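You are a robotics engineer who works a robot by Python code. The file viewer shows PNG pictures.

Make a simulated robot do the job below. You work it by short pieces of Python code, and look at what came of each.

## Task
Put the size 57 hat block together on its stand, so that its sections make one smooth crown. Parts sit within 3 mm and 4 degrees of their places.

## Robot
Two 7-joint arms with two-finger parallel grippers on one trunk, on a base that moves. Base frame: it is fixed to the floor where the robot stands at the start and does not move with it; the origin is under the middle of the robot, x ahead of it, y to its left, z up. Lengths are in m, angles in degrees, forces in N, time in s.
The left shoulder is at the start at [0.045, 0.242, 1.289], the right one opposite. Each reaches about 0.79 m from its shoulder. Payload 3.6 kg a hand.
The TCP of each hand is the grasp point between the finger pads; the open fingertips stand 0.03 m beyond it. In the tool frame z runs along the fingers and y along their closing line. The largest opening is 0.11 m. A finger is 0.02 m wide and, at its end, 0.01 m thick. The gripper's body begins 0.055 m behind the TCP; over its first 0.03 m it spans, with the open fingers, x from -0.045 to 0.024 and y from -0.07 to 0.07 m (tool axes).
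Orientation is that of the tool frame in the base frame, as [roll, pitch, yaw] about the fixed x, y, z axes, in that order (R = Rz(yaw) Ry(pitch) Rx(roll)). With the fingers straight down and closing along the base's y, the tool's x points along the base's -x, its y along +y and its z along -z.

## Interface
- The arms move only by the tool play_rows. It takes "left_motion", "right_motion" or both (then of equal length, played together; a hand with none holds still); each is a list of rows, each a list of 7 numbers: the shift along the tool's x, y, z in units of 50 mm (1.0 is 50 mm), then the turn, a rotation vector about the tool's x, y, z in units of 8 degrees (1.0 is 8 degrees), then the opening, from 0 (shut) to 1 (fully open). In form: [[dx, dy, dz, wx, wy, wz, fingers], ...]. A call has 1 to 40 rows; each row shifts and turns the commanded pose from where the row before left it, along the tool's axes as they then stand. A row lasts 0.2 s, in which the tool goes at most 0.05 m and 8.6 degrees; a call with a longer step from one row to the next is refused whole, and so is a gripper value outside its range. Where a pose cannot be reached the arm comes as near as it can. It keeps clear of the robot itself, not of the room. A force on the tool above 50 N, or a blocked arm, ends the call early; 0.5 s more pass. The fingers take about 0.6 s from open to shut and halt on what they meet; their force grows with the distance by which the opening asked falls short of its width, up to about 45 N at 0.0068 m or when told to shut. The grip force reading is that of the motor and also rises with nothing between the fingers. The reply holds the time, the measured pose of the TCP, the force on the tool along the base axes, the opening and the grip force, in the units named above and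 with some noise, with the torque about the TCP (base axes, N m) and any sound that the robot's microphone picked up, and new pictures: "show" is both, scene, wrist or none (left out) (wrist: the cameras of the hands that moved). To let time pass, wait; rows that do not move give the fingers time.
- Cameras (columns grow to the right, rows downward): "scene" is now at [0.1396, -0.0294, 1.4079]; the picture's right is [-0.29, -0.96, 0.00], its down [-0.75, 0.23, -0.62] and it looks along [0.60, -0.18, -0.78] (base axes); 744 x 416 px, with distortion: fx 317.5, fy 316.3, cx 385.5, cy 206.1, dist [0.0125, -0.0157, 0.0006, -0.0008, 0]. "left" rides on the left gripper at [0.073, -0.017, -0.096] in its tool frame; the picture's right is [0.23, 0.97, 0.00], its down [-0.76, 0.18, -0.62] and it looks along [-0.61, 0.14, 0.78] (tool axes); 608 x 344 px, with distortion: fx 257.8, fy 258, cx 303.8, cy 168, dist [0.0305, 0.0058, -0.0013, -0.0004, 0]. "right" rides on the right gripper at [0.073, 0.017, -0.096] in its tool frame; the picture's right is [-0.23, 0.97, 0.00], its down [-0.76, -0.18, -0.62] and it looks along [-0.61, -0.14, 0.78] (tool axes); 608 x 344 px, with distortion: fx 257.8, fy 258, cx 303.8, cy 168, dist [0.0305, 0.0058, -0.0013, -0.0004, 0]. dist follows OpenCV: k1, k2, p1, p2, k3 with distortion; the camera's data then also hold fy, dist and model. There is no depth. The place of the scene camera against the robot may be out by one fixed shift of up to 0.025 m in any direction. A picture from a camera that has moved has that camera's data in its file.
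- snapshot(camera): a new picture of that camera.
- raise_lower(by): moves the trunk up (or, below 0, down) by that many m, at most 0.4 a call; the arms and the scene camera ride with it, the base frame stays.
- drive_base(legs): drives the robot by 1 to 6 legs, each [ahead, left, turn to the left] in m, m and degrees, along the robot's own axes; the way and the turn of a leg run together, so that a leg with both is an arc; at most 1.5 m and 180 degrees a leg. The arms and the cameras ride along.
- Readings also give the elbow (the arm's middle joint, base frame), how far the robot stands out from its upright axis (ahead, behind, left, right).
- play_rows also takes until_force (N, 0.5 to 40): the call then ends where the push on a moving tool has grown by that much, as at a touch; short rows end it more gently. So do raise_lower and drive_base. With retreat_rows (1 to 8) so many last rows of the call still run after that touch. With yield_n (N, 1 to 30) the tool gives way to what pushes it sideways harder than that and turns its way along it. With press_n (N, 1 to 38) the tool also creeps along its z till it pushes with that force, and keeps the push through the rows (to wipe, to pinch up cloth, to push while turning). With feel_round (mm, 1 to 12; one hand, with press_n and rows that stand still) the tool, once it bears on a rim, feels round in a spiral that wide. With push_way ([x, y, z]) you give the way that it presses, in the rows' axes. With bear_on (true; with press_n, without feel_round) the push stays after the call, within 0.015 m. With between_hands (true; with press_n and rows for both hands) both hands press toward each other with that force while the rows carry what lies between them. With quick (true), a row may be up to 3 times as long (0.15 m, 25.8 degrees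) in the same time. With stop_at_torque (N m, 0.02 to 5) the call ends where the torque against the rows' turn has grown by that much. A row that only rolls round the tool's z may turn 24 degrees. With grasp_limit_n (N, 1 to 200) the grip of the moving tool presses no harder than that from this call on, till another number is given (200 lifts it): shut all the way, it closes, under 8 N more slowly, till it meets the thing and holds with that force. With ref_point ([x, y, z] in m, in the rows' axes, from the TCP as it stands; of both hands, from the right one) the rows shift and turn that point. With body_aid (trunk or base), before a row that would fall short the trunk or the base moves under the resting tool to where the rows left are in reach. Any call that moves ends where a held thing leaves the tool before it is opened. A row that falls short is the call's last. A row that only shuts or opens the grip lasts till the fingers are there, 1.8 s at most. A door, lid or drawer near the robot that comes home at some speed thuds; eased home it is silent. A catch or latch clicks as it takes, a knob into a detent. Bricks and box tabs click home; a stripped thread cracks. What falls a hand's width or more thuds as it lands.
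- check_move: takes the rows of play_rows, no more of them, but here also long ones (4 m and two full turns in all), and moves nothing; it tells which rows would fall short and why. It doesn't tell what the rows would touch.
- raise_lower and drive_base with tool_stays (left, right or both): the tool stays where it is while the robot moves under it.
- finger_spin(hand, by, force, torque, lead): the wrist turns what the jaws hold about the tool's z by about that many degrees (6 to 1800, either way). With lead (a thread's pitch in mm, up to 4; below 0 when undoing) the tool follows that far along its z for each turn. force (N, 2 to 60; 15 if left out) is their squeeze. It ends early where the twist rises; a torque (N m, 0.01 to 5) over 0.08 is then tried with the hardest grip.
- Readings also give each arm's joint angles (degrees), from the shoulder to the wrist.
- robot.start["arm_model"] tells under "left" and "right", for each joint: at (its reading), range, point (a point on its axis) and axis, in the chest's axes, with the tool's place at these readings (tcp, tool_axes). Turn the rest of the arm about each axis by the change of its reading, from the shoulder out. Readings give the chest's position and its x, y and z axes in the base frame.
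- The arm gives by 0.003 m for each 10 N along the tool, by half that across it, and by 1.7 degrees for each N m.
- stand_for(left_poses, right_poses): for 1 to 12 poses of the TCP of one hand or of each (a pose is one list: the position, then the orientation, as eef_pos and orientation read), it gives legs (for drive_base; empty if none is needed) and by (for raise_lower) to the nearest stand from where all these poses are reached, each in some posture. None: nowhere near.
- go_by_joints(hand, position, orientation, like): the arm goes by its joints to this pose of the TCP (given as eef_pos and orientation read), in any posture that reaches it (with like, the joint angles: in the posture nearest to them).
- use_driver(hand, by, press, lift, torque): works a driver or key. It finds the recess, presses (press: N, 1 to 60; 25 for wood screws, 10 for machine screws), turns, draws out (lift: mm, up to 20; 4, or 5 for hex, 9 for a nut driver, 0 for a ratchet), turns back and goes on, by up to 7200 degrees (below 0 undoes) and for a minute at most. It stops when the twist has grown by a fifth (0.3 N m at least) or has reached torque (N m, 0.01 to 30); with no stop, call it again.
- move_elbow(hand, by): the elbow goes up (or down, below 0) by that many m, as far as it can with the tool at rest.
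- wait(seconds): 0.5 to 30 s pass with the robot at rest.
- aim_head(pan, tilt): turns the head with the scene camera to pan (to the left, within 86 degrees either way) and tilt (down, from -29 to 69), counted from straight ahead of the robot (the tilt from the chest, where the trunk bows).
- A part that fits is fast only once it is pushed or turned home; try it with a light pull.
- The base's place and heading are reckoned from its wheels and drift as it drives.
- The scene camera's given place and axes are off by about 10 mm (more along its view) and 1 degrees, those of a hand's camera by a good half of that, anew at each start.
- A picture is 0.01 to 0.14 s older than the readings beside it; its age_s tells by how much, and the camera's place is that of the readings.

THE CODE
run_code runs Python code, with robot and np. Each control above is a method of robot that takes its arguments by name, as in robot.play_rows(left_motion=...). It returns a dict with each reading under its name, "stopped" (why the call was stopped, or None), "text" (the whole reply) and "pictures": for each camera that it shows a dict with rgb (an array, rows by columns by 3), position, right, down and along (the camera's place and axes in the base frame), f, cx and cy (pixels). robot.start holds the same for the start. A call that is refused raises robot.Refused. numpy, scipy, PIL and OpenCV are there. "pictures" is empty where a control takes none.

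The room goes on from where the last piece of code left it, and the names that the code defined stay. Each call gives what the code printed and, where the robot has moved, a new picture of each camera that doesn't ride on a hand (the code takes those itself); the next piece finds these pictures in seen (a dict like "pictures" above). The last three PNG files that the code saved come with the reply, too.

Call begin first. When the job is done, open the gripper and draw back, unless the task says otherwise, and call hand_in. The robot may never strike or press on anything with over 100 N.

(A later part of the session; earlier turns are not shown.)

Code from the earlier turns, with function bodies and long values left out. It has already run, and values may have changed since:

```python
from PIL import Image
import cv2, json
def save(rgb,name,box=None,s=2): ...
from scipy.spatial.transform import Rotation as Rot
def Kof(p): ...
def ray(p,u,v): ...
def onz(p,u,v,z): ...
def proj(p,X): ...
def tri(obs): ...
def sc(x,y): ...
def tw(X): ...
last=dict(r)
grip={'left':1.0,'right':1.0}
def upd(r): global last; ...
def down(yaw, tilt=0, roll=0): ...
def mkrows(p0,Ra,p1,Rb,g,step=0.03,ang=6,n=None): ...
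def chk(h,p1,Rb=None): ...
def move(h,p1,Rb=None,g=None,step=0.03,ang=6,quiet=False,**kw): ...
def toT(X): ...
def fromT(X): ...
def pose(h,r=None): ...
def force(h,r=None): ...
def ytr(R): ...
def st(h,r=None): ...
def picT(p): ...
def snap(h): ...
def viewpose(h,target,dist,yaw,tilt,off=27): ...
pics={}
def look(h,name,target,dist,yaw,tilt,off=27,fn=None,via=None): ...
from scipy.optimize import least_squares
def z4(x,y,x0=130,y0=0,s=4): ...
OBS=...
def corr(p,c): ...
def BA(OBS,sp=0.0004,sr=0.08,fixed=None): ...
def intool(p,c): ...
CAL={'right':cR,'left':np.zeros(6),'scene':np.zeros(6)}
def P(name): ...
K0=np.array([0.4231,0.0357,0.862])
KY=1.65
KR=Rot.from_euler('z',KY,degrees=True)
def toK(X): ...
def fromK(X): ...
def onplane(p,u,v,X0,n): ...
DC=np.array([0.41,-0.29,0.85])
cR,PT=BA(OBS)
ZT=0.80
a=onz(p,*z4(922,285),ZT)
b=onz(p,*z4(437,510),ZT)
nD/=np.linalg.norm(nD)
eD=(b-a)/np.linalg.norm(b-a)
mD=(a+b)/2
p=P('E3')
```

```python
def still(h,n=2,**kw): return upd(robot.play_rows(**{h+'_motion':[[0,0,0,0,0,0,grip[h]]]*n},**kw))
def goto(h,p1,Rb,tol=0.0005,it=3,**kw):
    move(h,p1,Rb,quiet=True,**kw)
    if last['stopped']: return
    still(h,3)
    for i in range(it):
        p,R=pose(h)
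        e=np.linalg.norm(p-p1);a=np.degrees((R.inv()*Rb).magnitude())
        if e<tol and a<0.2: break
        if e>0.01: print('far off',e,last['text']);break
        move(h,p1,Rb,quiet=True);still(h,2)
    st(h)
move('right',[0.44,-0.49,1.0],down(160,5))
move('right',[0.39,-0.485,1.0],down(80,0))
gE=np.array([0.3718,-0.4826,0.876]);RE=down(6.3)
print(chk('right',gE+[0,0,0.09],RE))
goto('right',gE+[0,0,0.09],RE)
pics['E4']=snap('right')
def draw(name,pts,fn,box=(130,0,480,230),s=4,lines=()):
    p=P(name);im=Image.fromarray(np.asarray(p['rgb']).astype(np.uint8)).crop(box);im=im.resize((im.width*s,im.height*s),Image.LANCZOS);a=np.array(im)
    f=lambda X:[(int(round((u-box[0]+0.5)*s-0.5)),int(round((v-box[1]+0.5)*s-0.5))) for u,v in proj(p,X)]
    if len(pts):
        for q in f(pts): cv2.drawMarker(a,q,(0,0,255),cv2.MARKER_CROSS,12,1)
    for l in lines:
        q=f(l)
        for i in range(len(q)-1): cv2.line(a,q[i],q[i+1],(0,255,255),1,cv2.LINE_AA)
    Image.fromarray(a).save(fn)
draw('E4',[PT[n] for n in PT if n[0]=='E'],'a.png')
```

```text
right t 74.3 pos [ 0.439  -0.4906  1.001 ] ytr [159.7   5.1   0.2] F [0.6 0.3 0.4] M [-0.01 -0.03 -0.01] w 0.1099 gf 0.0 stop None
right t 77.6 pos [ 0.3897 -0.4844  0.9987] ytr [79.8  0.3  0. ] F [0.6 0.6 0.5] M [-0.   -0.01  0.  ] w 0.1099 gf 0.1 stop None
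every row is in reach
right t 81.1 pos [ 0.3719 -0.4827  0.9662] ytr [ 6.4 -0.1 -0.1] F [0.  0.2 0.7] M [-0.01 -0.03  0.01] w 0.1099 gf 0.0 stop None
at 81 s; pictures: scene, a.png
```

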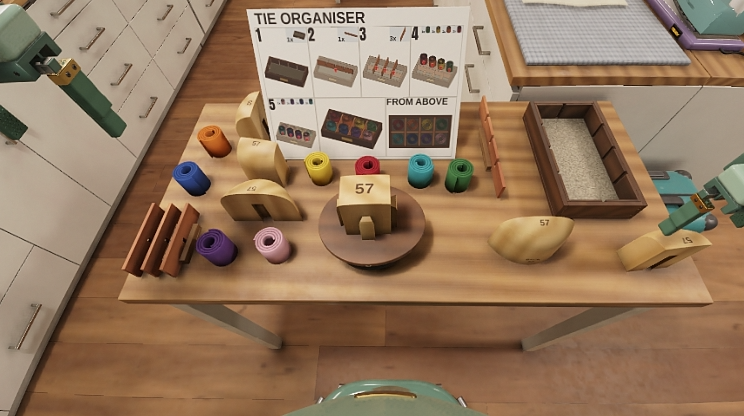

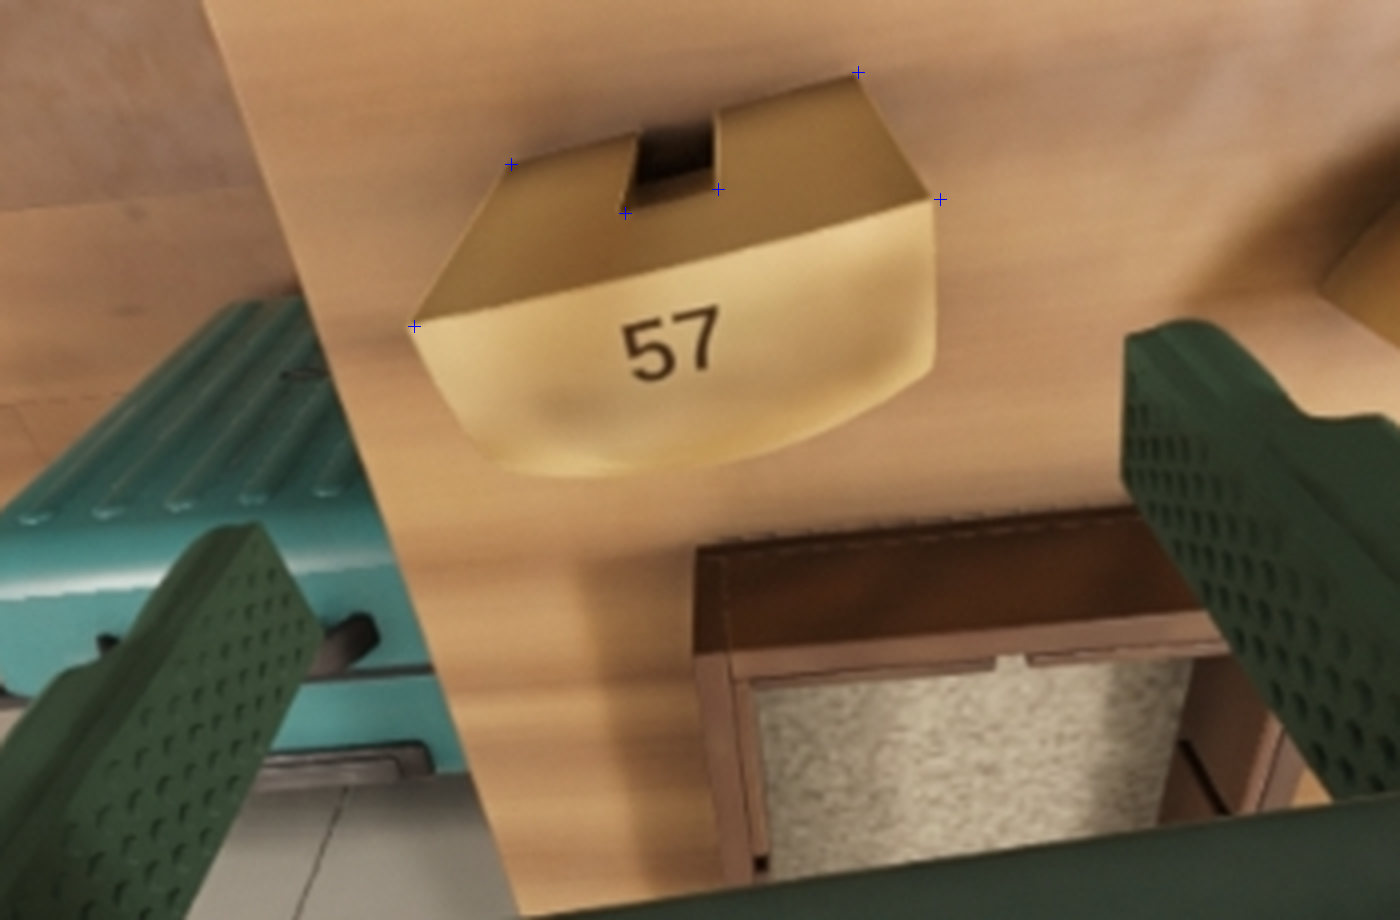

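```python
OBS['E4']=dict(EbL=(857,74),EbR=(511,165),EtL=(933,198),EtR=(411,325),EgtL=(716,187),EgtR=(623,212))
move('right',gE+[0,0,0.04],RE,step=0.02)
move('right',gE,RE,step=0.01,until_force=6)
goto('right',gE,RE)
pics['E5']=snap('right');draw('E5',[PT[n] for n in PT if n[0]=='E'],'a.png',box=(0,0,608,344),s=2)
print(last['text'])
```

```text
right t 82.2 pos [ 0.3708 -0.4819  0.9169] ytr [ 6.4 -0.1 -0.1] F [ 0.2 -0.5  1. ] M [-0.    0.01  0.02] w 0.1099 gf 0.0 stop None
right t 84.2 pos [ 0.373  -0.4834  0.8759] ytr [ 6.4 -0.1 -0. ] F [-0.2  0.5  0. ] M [-0.01 -0.02 -0.02] w 0.1099 gf 0.1 stop None
right t 88.5 pos [ 0.3722 -0.4823  0.8781] ytr [ 6.4 -0.2 -0.1] F [-0.1 -0.3 -0.5] M [-0.03 -0.03  0.02] w 0.1099 gf 0.1 stop None
time: 88.5
left_eef_pos: [0.4023, 0.0236, 1.1513]
left_orientation: [-180.0, 0.0, -151.3]
left_contact_force: [0.4, -0.3, 0.2]
left_mean force: [-0.03, 0.2, 0.52]
left_moment: [0.02, -0.01, -0.01]
left_width: 0.1099
left_finger_force: 0.0
left_joint angles: [101.7, 71.5, -90.1, 112.8, 134.8, -117.8, 81.3]
left_elbow: [0.1154, 0.0597, 1.3075]
right_eef_pos: [0.7782, -0.7309, 0.8781]
right_orientation: [-179.9, -0.2, -145.2]
right_contact_force: [0.1, -0.3, -0.5]
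right_mean force: [-0.2, -0.09, 0.55]
right_moment: [-0.01, -0.04, 0.02]
right_width: 0.1099
right_finger_force: 0.1
right_joint angles: [43.7, 73.6, -69.8, 90.2, 95.9, -73.0, 32.0]
right_elbow: [0.5881, -0.8919, 1.2107]
right joints allow a turn about the tool's z of: [140.0, -200.0]
trunk travel left (down, up): [-0.405, 0.358]
robot x, y, heading: [0.2213, -0.4838, 28.4]
stands out: [0.455, 0.301, 0.594, 0.595]
chest position: [0.2421, -0.4755, 1.2927]
chest axes: [[0.8749, 0.4794, -0.0692], [-0.4806, 0.877, 0.0], [0.0607, 0.0332, 0.9976]]
head pan, tilt: [0.0, 58.0]
at 89 s; pictures: scene, a.png
```

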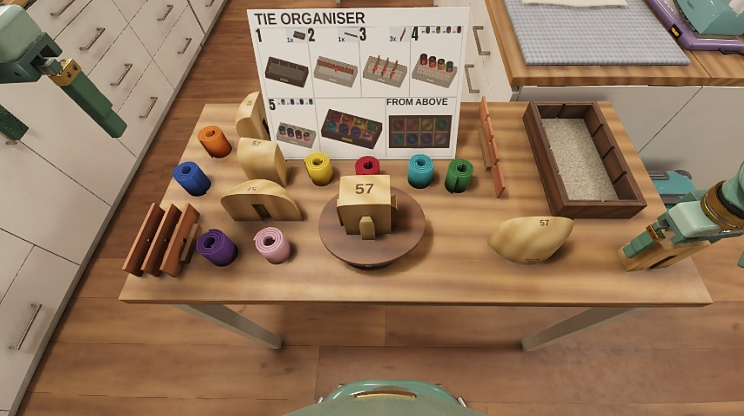

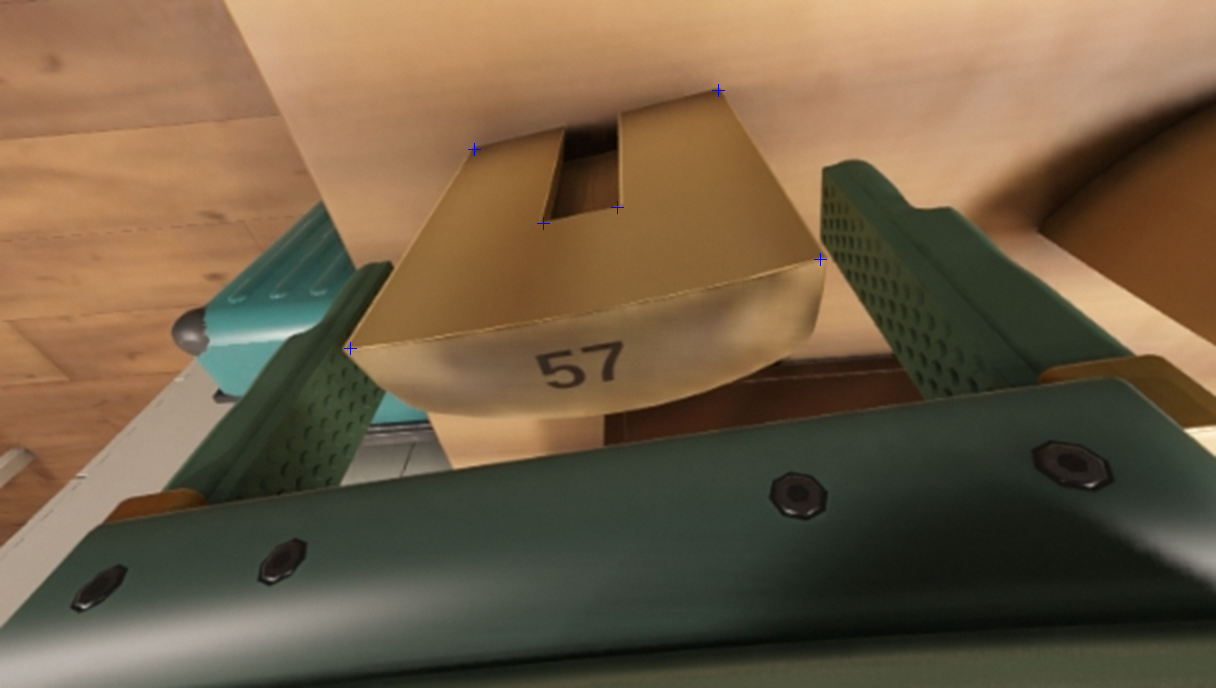

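```python
def fingers(h,g,n=4,**kw):
    g0=min(1,last[h+'_width']/0.11) if grip[h]<last[h+'_width']/0.11-0.02 else grip[h]
    rows=[[0,0,0,0,0,0,float(g0+(g-g0)*(i+1)/n)] for i in range(n)]
    grip[h]=g
    r=upd(robot.play_rows(**{h+'_motion':rows+[rows[-1]]*2},**kw));st(h);return r
fingers('right',0.75,3)
fingers('right',0.62,5)
fingers('right',0.0,1)
pE,RgE=pose('right');pics['E6']=snap('right')
move('right',pE+[0,0,0.03],RgE,step=0.008)
still('right',4);st('right');print(last['right_mean force'])
pics['E7']=snap('right')
save(pics['E6']['rgb'],'a.png',(130,0,480,230),4);save(pics['E7']['rgb'],'b.png',(130,0,480,230),4)
```

```text
right t 90.3 pos [ 0.3719 -0.4818  0.8775] ytr [ 5.9  0.1 -0.4] F [ 0.4 -0.   1.1] M [0.   0.04 0.04] w 0.0827 gf 0.0 stop None
right t 92.2 pos [ 0.3721 -0.4819  0.8778] ytr [ 5.9  0.1 -0.3] F [-0.5  0.1  0.4] M [0.01 0.03 0.01] w 0.0796 gf 44.4 stop None
right t 93.0 pos [ 0.3721 -0.4819  0.8778] ytr [ 5.9  0.1 -0.3] F [-1.2  0.2  0.9] M [-0.03 -0.02 -0.02] w 0.0796 gf 44.4 stop None
right t 94.6 pos [ 0.3717 -0.4829  0.907 ] ytr [5.9 0.1 0. ] F [ 0.5 -0.3 -1.2] M [-0.03  0.03  0.01] w 0.0791 gf 44.8 stop None
right t 95.5 pos [ 0.3719 -0.4829  0.907 ] ytr [5.9 0.1 0. ] F [-0.8  0.3 -1.6] M [-0.03  0.04 -0.02] w 0.0791 gf 44.9 stop None
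[0.32, -0.05, -1.76]
at 96 s; pictures: scene, a.png, b.png
```

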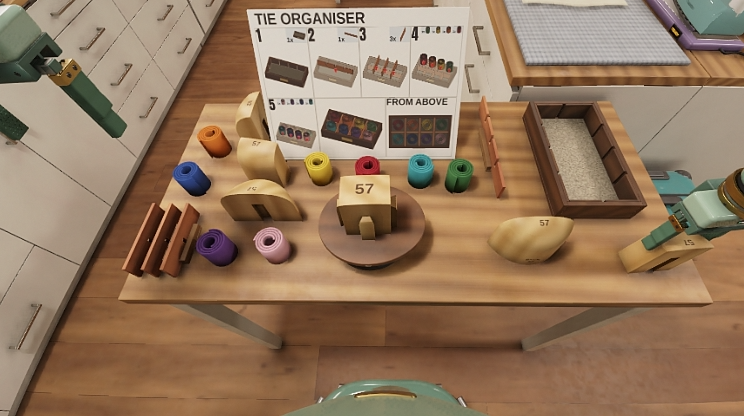

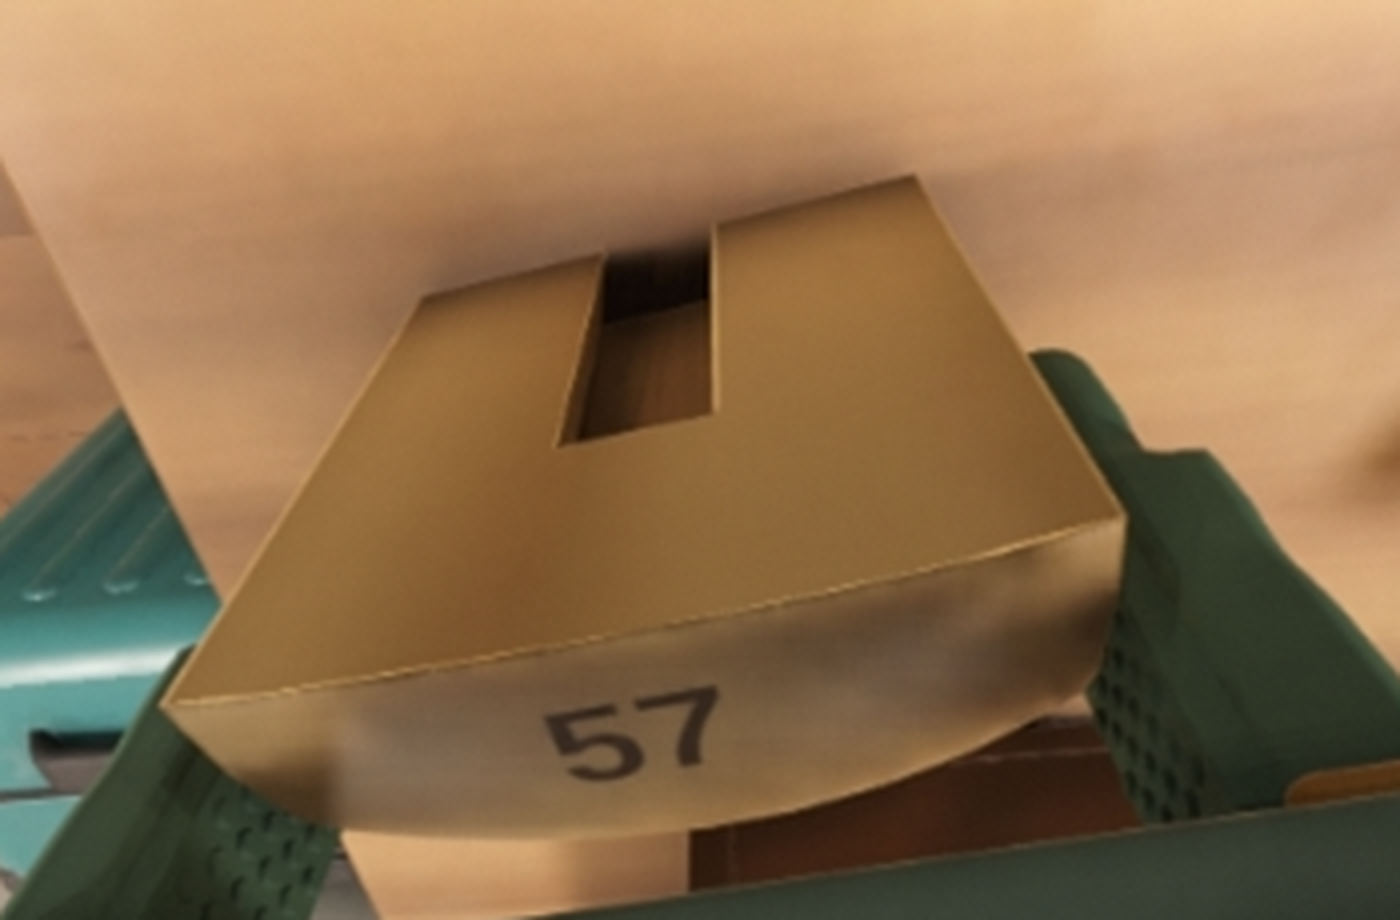

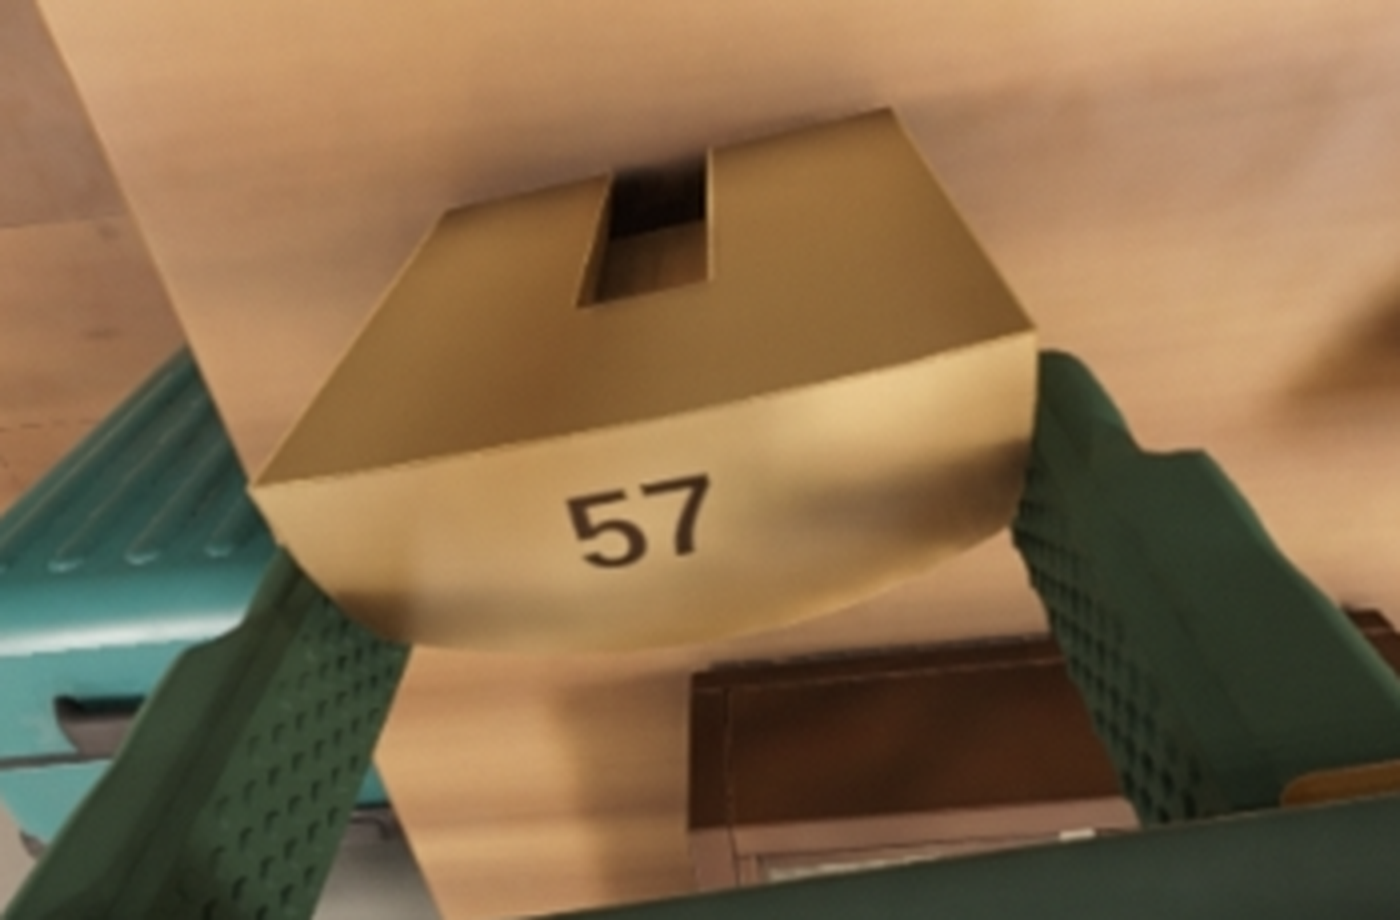

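```python
# section frame: x = outward from inner face, y along the face, z up, origin at the bottom middle of the inner face
SIDE=dict(bL=[0,.04,0],bR=[0,-.04,0],tL=[0,.04,.1015],tR=[0,-.04,.1015],gtL=[0,.0085,.067],gtR=[0,-.0085,.067],gbL=[0,.0085,0],gbR=[0,-.0085,0])
def pnp(obs,model,t0,yaw0,upright=False,pr=True):
    R0=Rot.from_euler('z',yaw0,degrees=True)
    def f(x):
        R=Rot.from_rotvec(x[3:])*R0;o=[]
        for p,ob in obs:
            o.append((proj(p,R.apply([model[n] for n in ob])+x[:3])-np.array([z4(*v) for v in ob.values()])).ravel())
        if upright: o.append(x[3:5]*1e4)
        return np.concatenate(o)
    s=least_squares(f,np.r_[t0,0,0,0],x_scale=0.001)
    R=Rot.from_rotvec(s.x[3:])*R0
    if pr: print('pos',s.x[:3].round(4),'ypr',R.as_euler('ZYX',degrees=True).round(2),'rms',np.sqrt((s.fun**2).mean()).round(2))
    return s.x[:3],R
pnp([(P('E4'),dict(bL=(857,74),bR=(511,165),tL=(933,198),tR=(411,325),gtL=(716,187),gtR=(623,212)))],SIDE,[0.35,-0.485,0.8],6)
pnp([(P('E6'),dict(bL=(916,175),bR=(423,297),tL=(1126,515),tR=(163,704),gtL=(717,411),gtR=(557,447),gbL=(717,224),gbR=(602,252)))],SIDE,[0.35,-0.485,0.8],6)
pnp([(P('E7'),dict(bL=(890,107),bR=(445,210),tL=(1037,328),tR=(251,488),gtL=(712,278),gtR=(577,307),gbL=(711,148),gbR=(610,172)))],SIDE,[0.35,-0.485,0.8],6)
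upd(robot.wait(seconds=1));st('right');print(last['text'])
pics['E8']=snap('right');save(pics['E8']['rgb'],'a.png',(130,0,480,230),4)
```

```text
pos [ 0.3519 -0.4853  0.7981] ypr [6.35 0.21 0.2 ] rms 0.25
pos [ 0.3508 -0.4844  0.7999] ypr [6.21 0.23 0.13] rms 0.6
pos [ 0.3471 -0.4831  0.803 ] ypr [4.72 0.37 0.05] rms 0.44
right t 96.5 pos [ 0.3718 -0.483   0.9069] ytr [5.9 0.1 0. ] F [-0.1  0.5 -2.9] M [-0.03  0.01  0.03] w 0.0791 gf 44.9 stop None
time: 96.5
left_eef_pos: [0.4024, 0.0235, 1.1513]
left_orientation: [-180.0, 0.0, -151.3]
left_contact_force: [0.3, -0.5, -0.5]
left_mean force: [-0.09, 0.12, 0.09]
left_moment: [0.01, 0.0, -0.01]
left_width: 0.1099
left_finger_force: 0.1
left_joint angles: [101.7, 71.5, -90.1, 112.8, 134.8, -117.8, 81.3]
left_elbow: [0.1154, 0.0597, 1.3075]
right_eef_pos: [0.7782, -0.7317, 0.9069]
right_orientation: [180.0, 0.1, -145.7]
right_contact_force: [-0.3, 0.4, -2.9]
right_mean force: [0.09, 0.0, -1.93]
right_moment: [-0.03, 0.0, 0.03]
right_width: 0.0791
right_finger_force: 44.9
right_joint angles: [45.4, 76.7, -68.6, 94.6, 98.3, -76.6, 34.8]
right_elbow: [0.5809, -0.9011, 1.2261]
trunk travel left (down, up): [-0.405, 0.358]
robot x, y, heading: [0.2213, -0.4838, 28.4]
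stands out: [0.455, 0.301, 0.594, 0.601]
chest position: [0.2423, -0.4756, 1.2927]
chest axes: [[0.8749, 0.4794, -0.0693], [-0.4806, 0.877, 0.0002], [0.0608, 0.0332, 0.9976]]
head pan, tilt: [0.0, 58.0]
at 97 s; pictures: scene, a.png
```

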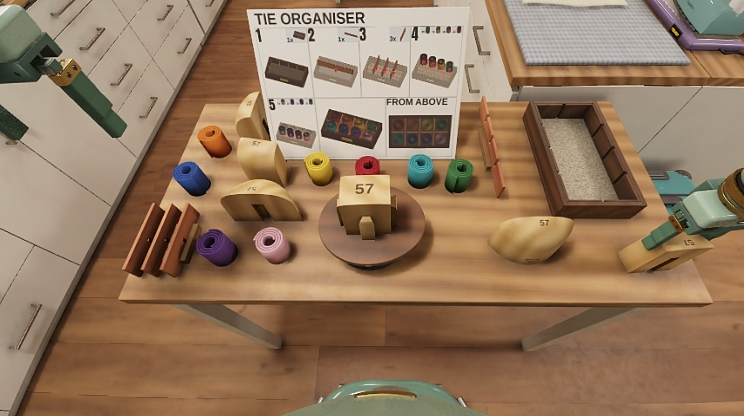

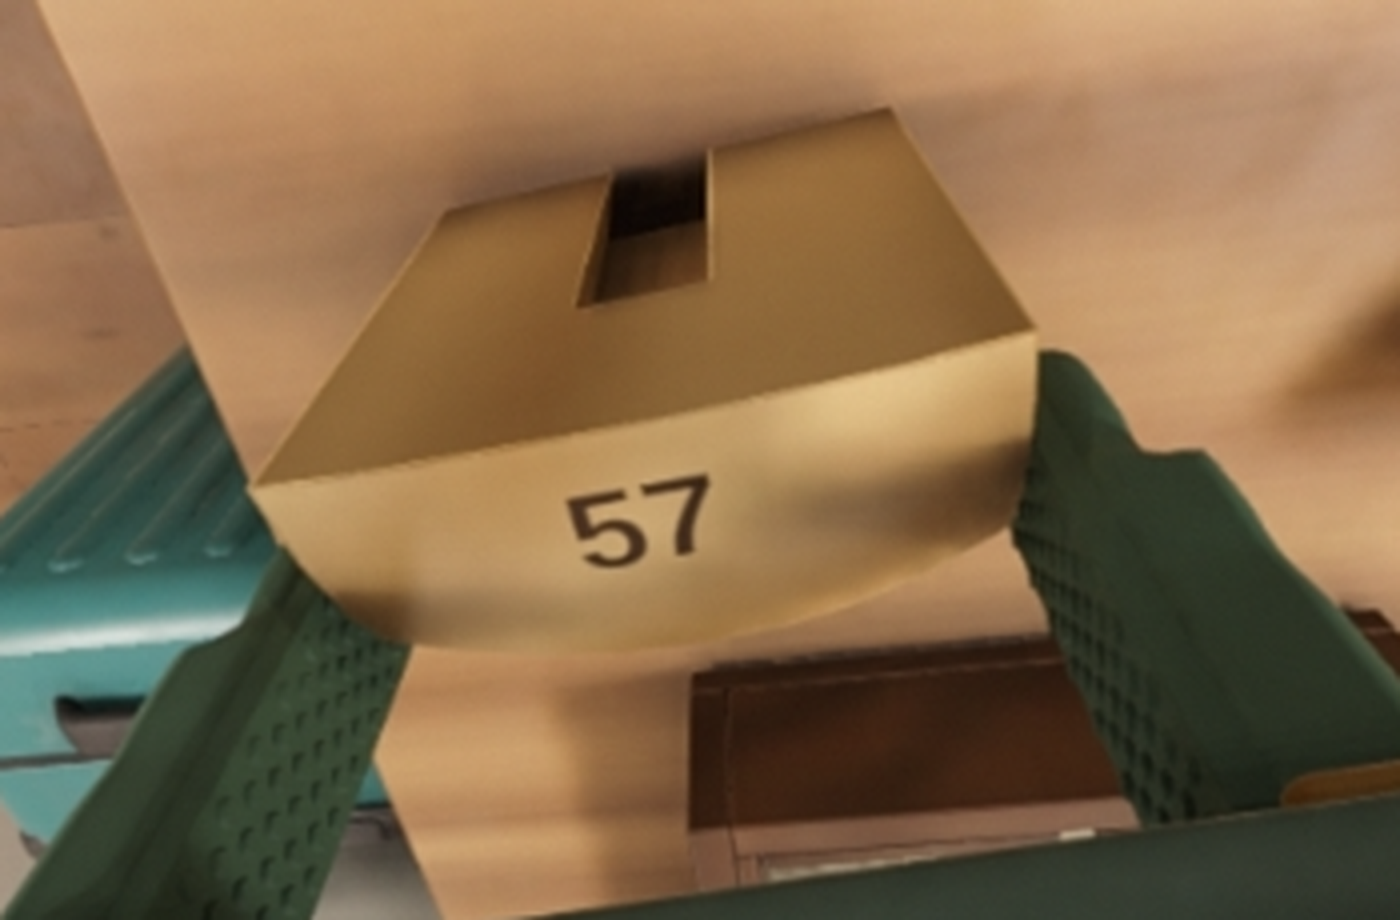

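```python
def imdiff(a,b,box):
    A=cv2.cvtColor(np.asarray(a['rgb']).astype(np.uint8),cv2.COLOR_RGB2GRAY).astype(np.float32);B=cv2.cvtColor(np.asarray(b['rgb']).astype(np.uint8),cv2.COLOR_RGB2GRAY).astype(np.float32)
    x0,y0,x1,y1=box;m=25
    X0,Y0=max(0,x0-m),max(0,y0-m)
    r=cv2.matchTemplate(B[Y0:y1+m,X0:x1+m],A[y0:y1,x0:x1],cv2.TM_CCOEFF_NORMED)
    _,mx,_,(i,j)=cv2.minMaxLoc(r)
    def sub(a,b,c): return 0.5*(a-c)/(a-2*b+c)
    di=sub(*r[j,i-1:i+2]) if 0<i<r.shape[1]-1 else 0;dj=sub(*r[j-1:j+2,i]) if 0<j<r.shape[0]-1 else 0
    return round(float(i+di+X0-x0),2),round(float(j+dj+Y0-y0),2),round(mx,2)
p,R=pose('right')
move('right',p+[0,0,0.005],R,step=0.001)
still('right',6);st('right');print(last['right_mean force'])
pics['E9']=snap('right');print(imdiff(pics['E8'],pics['E9'],(266,114,314,146)))
save(pics['E9']['rgb'],'a.png',(130,0,480,230),4)
```

```text
right t 97.9 pos [ 0.3715 -0.4829  0.9111] ytr [ 5.8  0.1 -0.1] F [ 0.4 -0.3 -1. ] M [-0.02 -0.01  0.03] w 0.0791 gf 44.0 stop None
right t 99.2 pos [ 0.3715 -0.4827  0.9111] ytr [5.9 0.1 0. ] F [-0.2  0.2 -1.6] M [0.02 0.01 0.01] w 0.0791 gf 45.2 stop None
[-0.13, -0.17, -1.81]
(-0.0, -0.0, 1.0)
at 99 s; pictures: scene, a.png
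```

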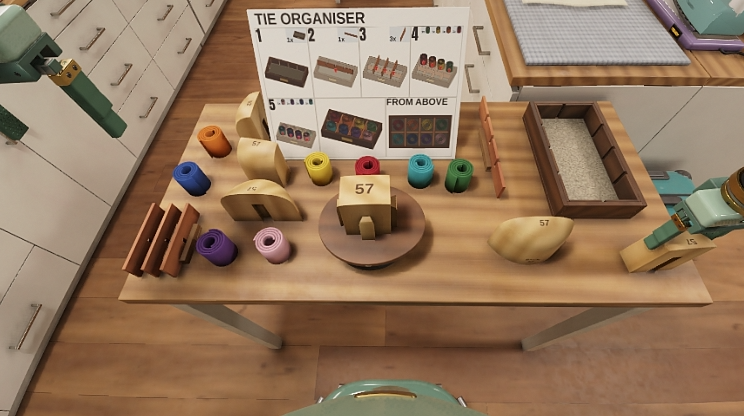

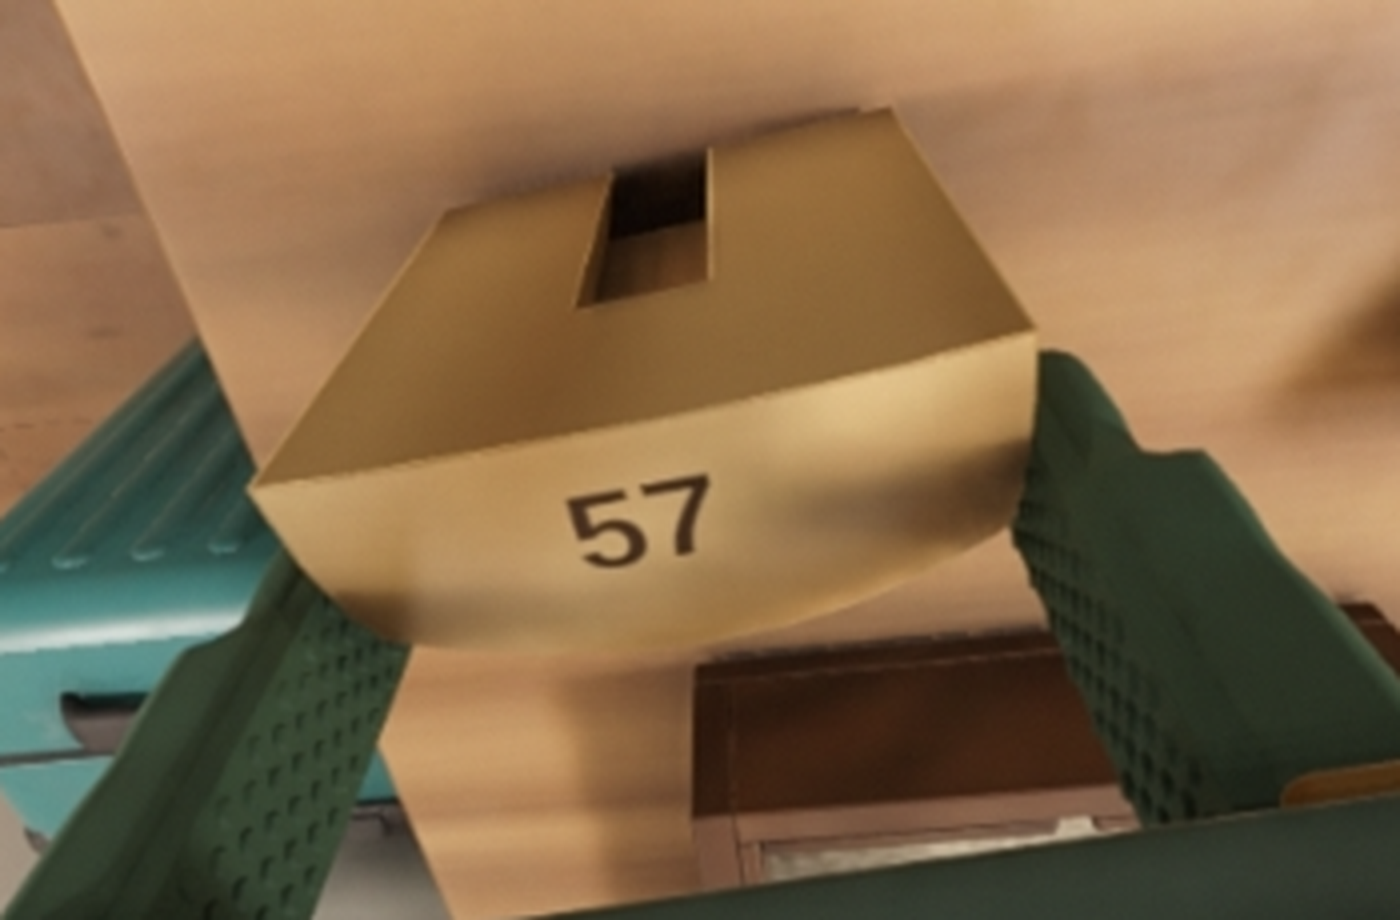

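```python
p,R=pose('right')
r=move('right',p-[0,0,0.014],R,step=0.001,until_force=3)
still('right',4);st('right');print(last['right_mean force'])
fingers('right',0.76,3);fingers('right',1.0,2)
pics['E10']=snap('right');save(pics['E10']['rgb'],'a.png',(130,0,480,230),4)
```

```text
right t 101.8 pos [ 0.3723 -0.4821  0.9058] ytr [5.9 0.1 0. ] F [ 0.7  0.4 -1.4] M [-0.02 -0.01  0.05] w 0.0791 gf 44.8 stop stopped in row 11 (right hand): the force on the tool changed by as much as was asked; the commanded pose now lies on the row's line, as far along as the tool got
right t 102.7 pos [ 0.3724 -0.4821  0.9058] ytr [5.9 0.1 0. ] F [ 1.1 -0.6 -1.9] M [ 0.02 -0.    0.  ] w 0.0791 gf 44.4 stop None
[-0.19, -0.02, -1.48]
right t 104.4 pos [ 0.3725 -0.4817  0.9054] ytr [5.8 0.1 0. ] F [-0.3  0.1  0.3] M [-0.02  0.02 -0.01] w 0.0831 gf 0.1 stop None
right t 105.8 pos [ 0.3721 -0.4816  0.9057] ytr [5.8 0.1 0. ] F [ 0.4 -1.2  0.1] M [0.   0.01 0.01] w 0.1101 gf 0.1 stop None
at 106 s; pictures: scene, a.png
```

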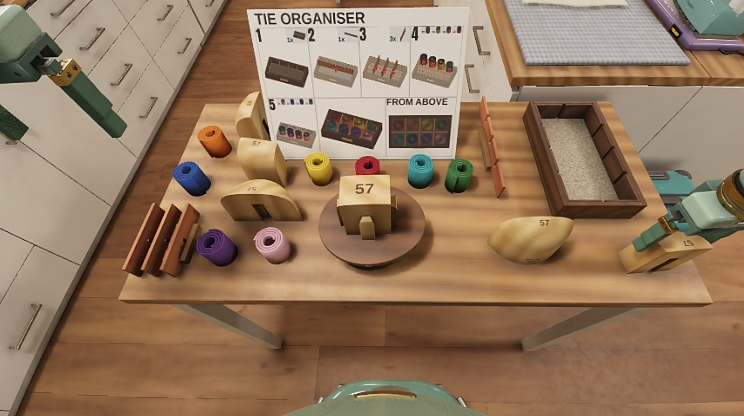

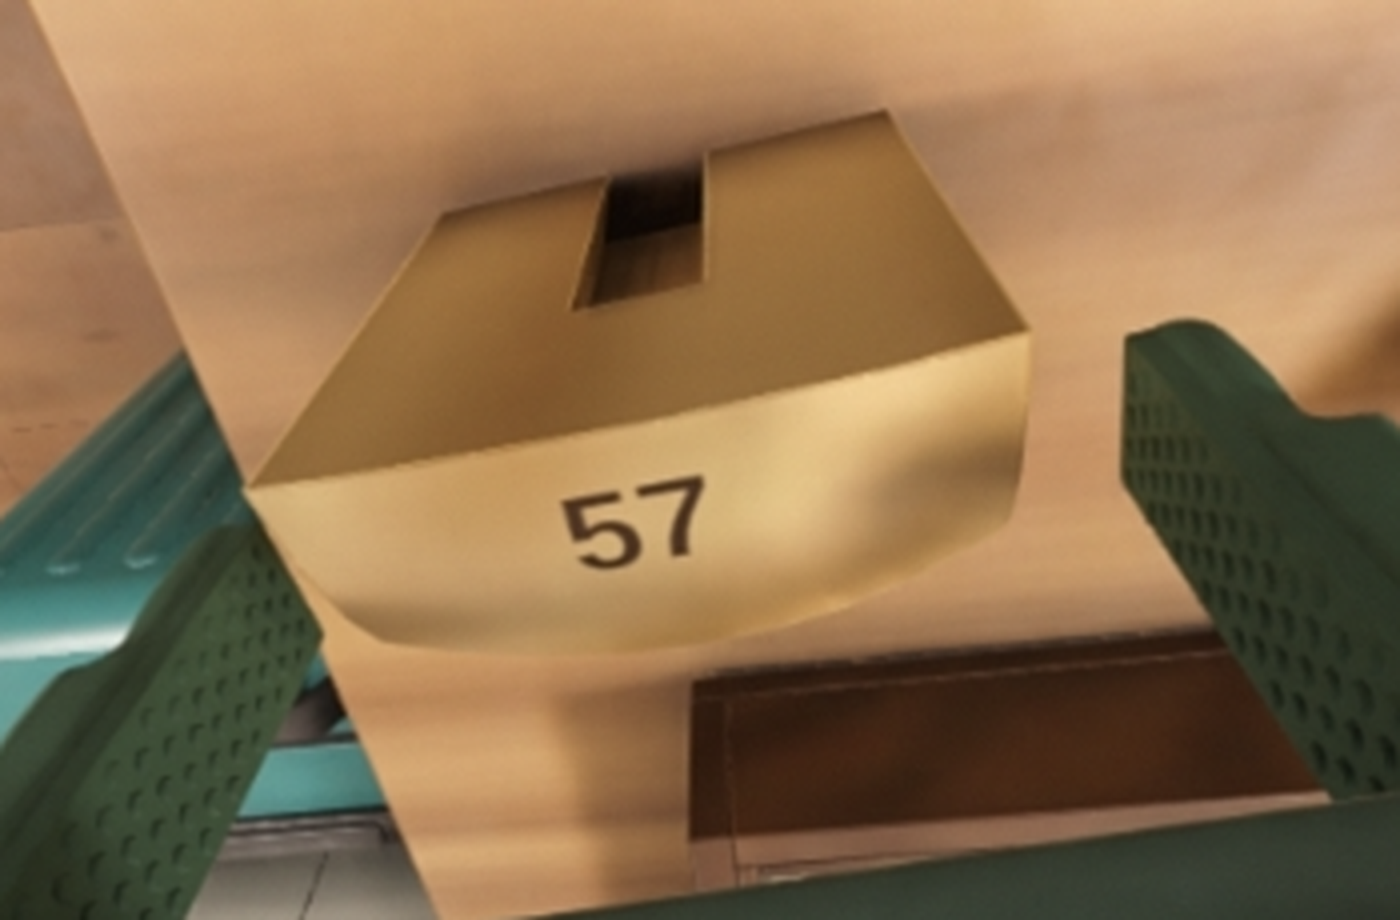

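```python
t,R=pnp([(P('E10'),dict(bL=(886,110),bR=(442,213),tL=(1031,329),tR=(245,488),gtL=(706,281),gtR=(572,309),gbL=(707,152),gbR=(606,176)))],SIDE,[0.35,-0.485,0.8],6,upright=True)
yw=R.as_euler('ZYX',degrees=True)[0]
gE=t+R.apply([0.02,0,0]);gE[2]=0.874;RE=down(yw)
move('right',gE,RE,step=0.006);still('right',3);st('right')
fingers('right',0.76,3)
fingers('right',0.62,5)
fingers('right',0.0,1)
pE,RgE=pose('right');pics['E11']=snap('right')
for dz in (0.004,0.010,0.02,0.035):
    move('right',pE+[0,0,dz],RgE,step=0.003);still('right',3)
    pics['E12']=snap('right');print(last['right_mean force'],imdiff(pics['E11'],pics['E12'],(266,165,314,200)))
save(pics['E11']['rgb'],'a.png',(130,0,480,230),4);save(pics['E12']['rgb'],'b.png',(130,0,480,230),4)
```

```text
pos [ 0.347  -0.4846  0.8003] ypr [ 4.69  0.   -0.  ] rms 0.44
right t 107.4 pos [ 0.3661 -0.4829  0.8734] ytr [ 4.9 -0.1  0. ] F [ 0.6 -0.4  0.8] M [-0.01  0.    0.01] w 0.1101 gf 0.0 stop None
right t 108.1 pos [ 0.3662 -0.4828  0.8736] ytr [ 4.9 -0.   0. ] F [ 0.3  0.6 -0.4] M [-0.   -0.01 -0.02] w 0.1101 gf 0.1 stop None
right t 109.9 pos [ 0.3661 -0.4829  0.8735] ytr [ 4.9 -0.1  0. ] F [ 0.1 -0.2 -0.5] M [-0.02  0.03  0.  ] w 0.0839 gf 0.0 stop None
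right t 111.5 pos [ 0.366  -0.4829  0.8739] ytr [ 4.9 -0.1 -0.1] F [1.2 0.7 1.6] M [-0.04  0.01 -0.01] w 0.0798 gf 36.8 stop None
right t 112.3 pos [ 0.3659 -0.4828  0.8739] ytr [ 4.9 -0.1 -0.1] F [ 0.5 -0.6  1.1] M [ 0.07 -0.06  0.  ] w 0.0798 gf 36.3 stop None
right t 113.0 pos [ 0.3667 -0.4835  0.8771] ytr [ 4.9 -0.2 -0.1] F [ 0.   0.2 -2.1] M [0.03 0.02 0.03] w 0.0798 gf 36.7 stop None
[0.37, 0.32, -1.81] (0.02, 0.04, 0.99)
right t 114.6 pos [ 0.366  -0.4835  0.8853] ytr [ 4.8 -0.1 -0.1] F [ 0.7 -0.  -1.9] M [ 0.02 -0.02  0.02] w 0.0798 gf 36.5 stop None
[-0.05, 0.24, -1.76] (0.01, 0.04, 0.99)
right t 116.5 pos [ 0.3661 -0.4817  0.8952] ytr [ 4.9 -0.1 -0.1] F [-0.7  0.2 -1.8] M [ 0.01 -0.02  0.  ] w 0.0798 gf 36.7 stop None
[0.03, 0.01, -1.99] (0.01, 0.03, 0.99)
right t 118.7 pos [ 0.3652 -0.4833  0.908 ] ytr [ 5.   0.3 -0.2] F [ 0.   0.  -1.6] M [ 0.01  0.03 -0.01] w 0.0798 gf 36.9 stop None
[-0.25, 0.14, -2.14] (-0.02, 0.02, 0.99)
at 119 s; pictures: scene, a.png, b.png
```

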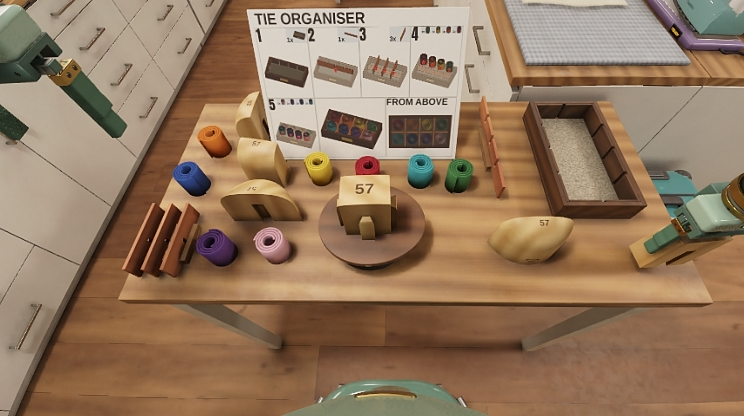

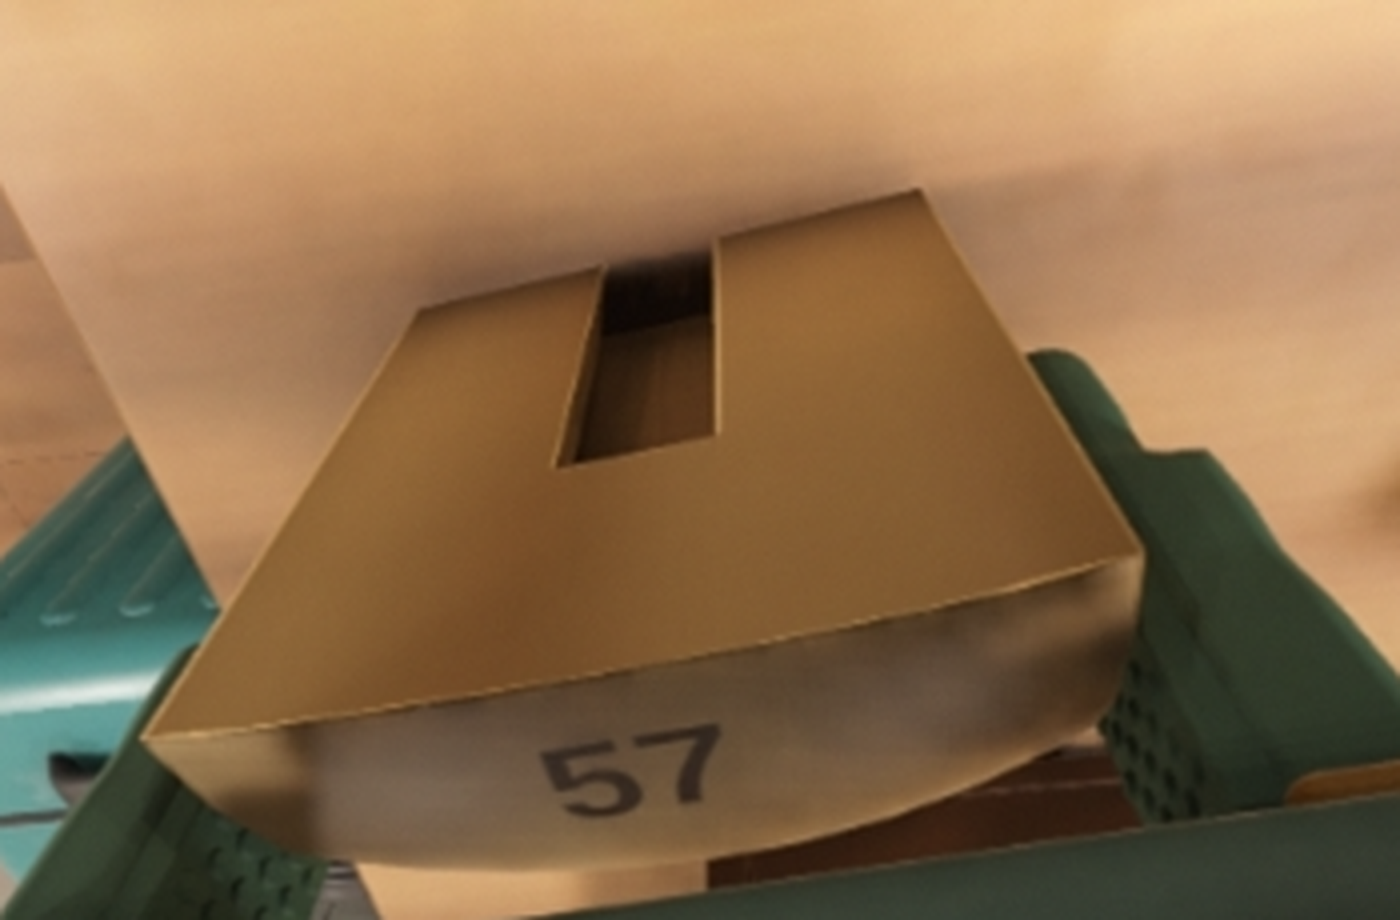

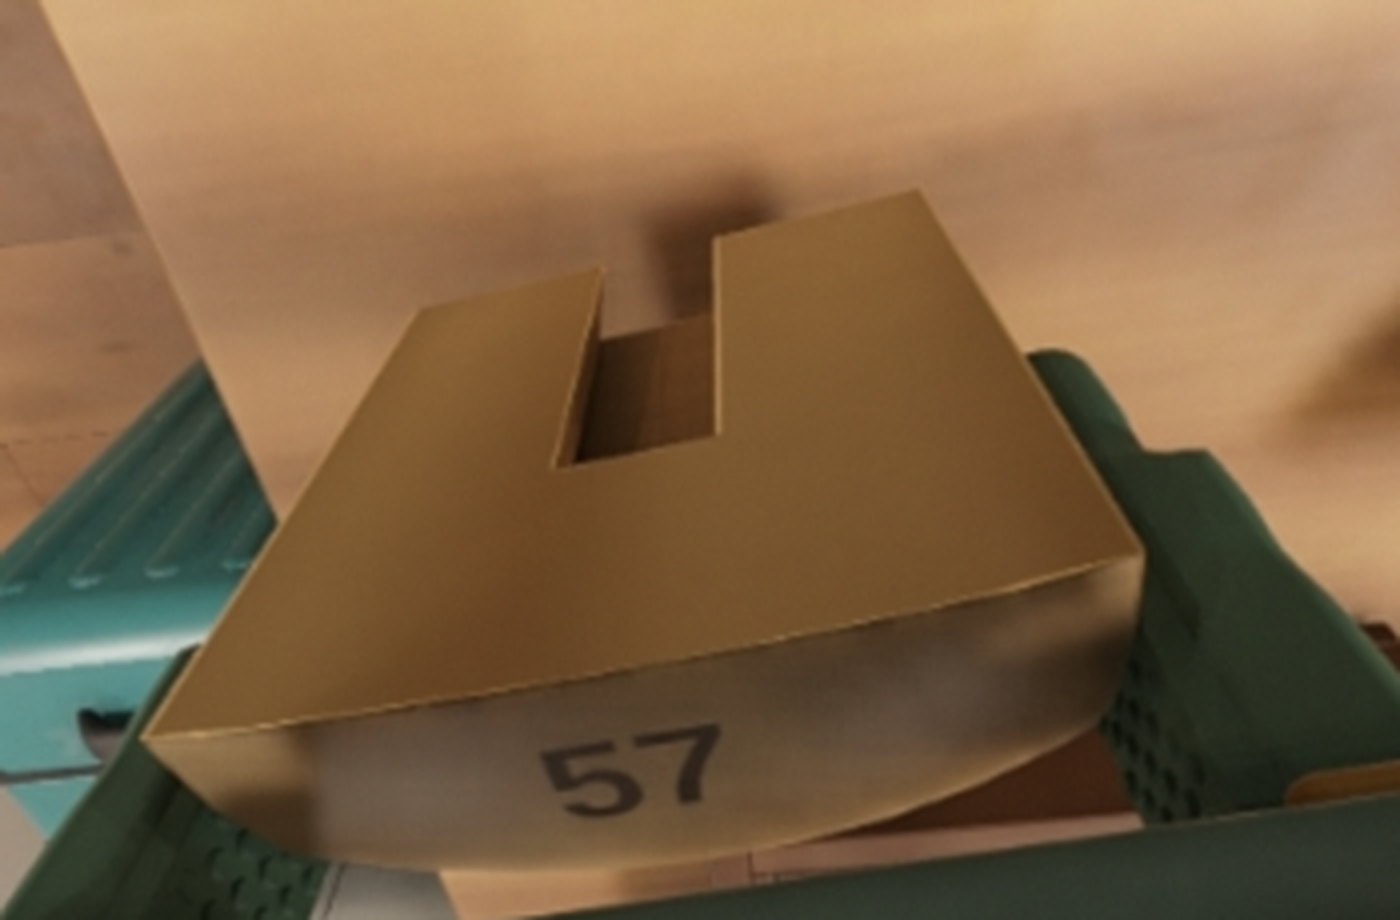

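```python
obE=dict(bL=(918,189),bR=(420,309),tL=(1144,549),tR=(144,739),gtL=(719,433),gtR=(553,468),gbL=(719,236),gbR=(601,266))
t,R=pnp([(P('E12'),obE)],SIDE,[0.35,-0.485,0.83],5)
t0,R0_=pnp([(P('E11'),obE)],SIDE,[0.35,-0.485,0.80],5)
def inhand(name,t,R):
    p=pics[name];tt,RR=pose(p['cam'],p['state']);return RR.inv().apply(t-tt),RR.inv()*R
for nm,a,b in(('E12',t,R),('E11',t0,R0_)):
    ih=inhand(nm,a,b);print(ih[0],(down(0)*ih[1]).as_euler('ZYX',degrees=True))
IH=inhand('E12',t,R)
# the section stood upright at the grasp: use that for its tilt in the hand
IH=(IH[0],RgE.inv()*Rot.from_euler('z',R0_.as_euler('ZYX',degrees=True)[0],degrees=True))
def tcp_for(IH,tS,RS):
    RT=RS*IH[1].inv();return np.array(tS)-RT.apply(IH[0]),RT
def sec_now(h,IH):
    p,R=pose(h);return p+R.apply(IH[0]),R*IH[1]
pT,RT=tcp_for(IH,fromK([0.0278+0.015,0,0.080]),KR);print(pT,ytr(RT))
p,R=pose('right')
move('right',[p[0],p[1],pT[2]],R,step=0.015)
print(chk('right',[pT[0],-0.12,pT[2]],RT))
move('right',[pT[0]+0.005,-0.12,pT[2]],RT,step=0.02)
print(chk('right',pT,RT))
pics['E13']=snap('right');print(imdiff(pics['E11'],pics['E13'],(266,165,314,200)))
```

```text
pos [ 0.3445 -0.4843  0.8342] ypr [ 5.06 -0.12 -0.07] rms 0.76
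pos [ 0.3459 -0.4846  0.8014] ypr [5.14 0.24 0.01] rms 0.76
[0.0213 0.0013 0.0737] [0.058  0.184  0.1265]
[0.02   0.0001 0.0725] [0.2361 0.1443 0.1103]
[0.4873 0.0363 1.0157] [ 1.4142 -0.1    -0.1   ]
right t 121.3 pos [ 0.3647 -0.4817  1.0185] ytr [ 5.   0.3 -0.2] F [-0.2 -0.7 -2.2] M [-0.   -0.01  0.02] w 0.0798 gf 37.2 stop None
every row is in reach
right t 125.9 pos [ 0.4941 -0.1208  1.0151] ytr [ 1.7  0.1 -0.3] F [ 0.4 -0.3 -2.1] M [-0.01 -0.02  0.  ] w 0.0798 gf 36.7 stop None
every row is in reach
(-0.01, 0.1, 0.89)
at 126 s; pictures: scene
```

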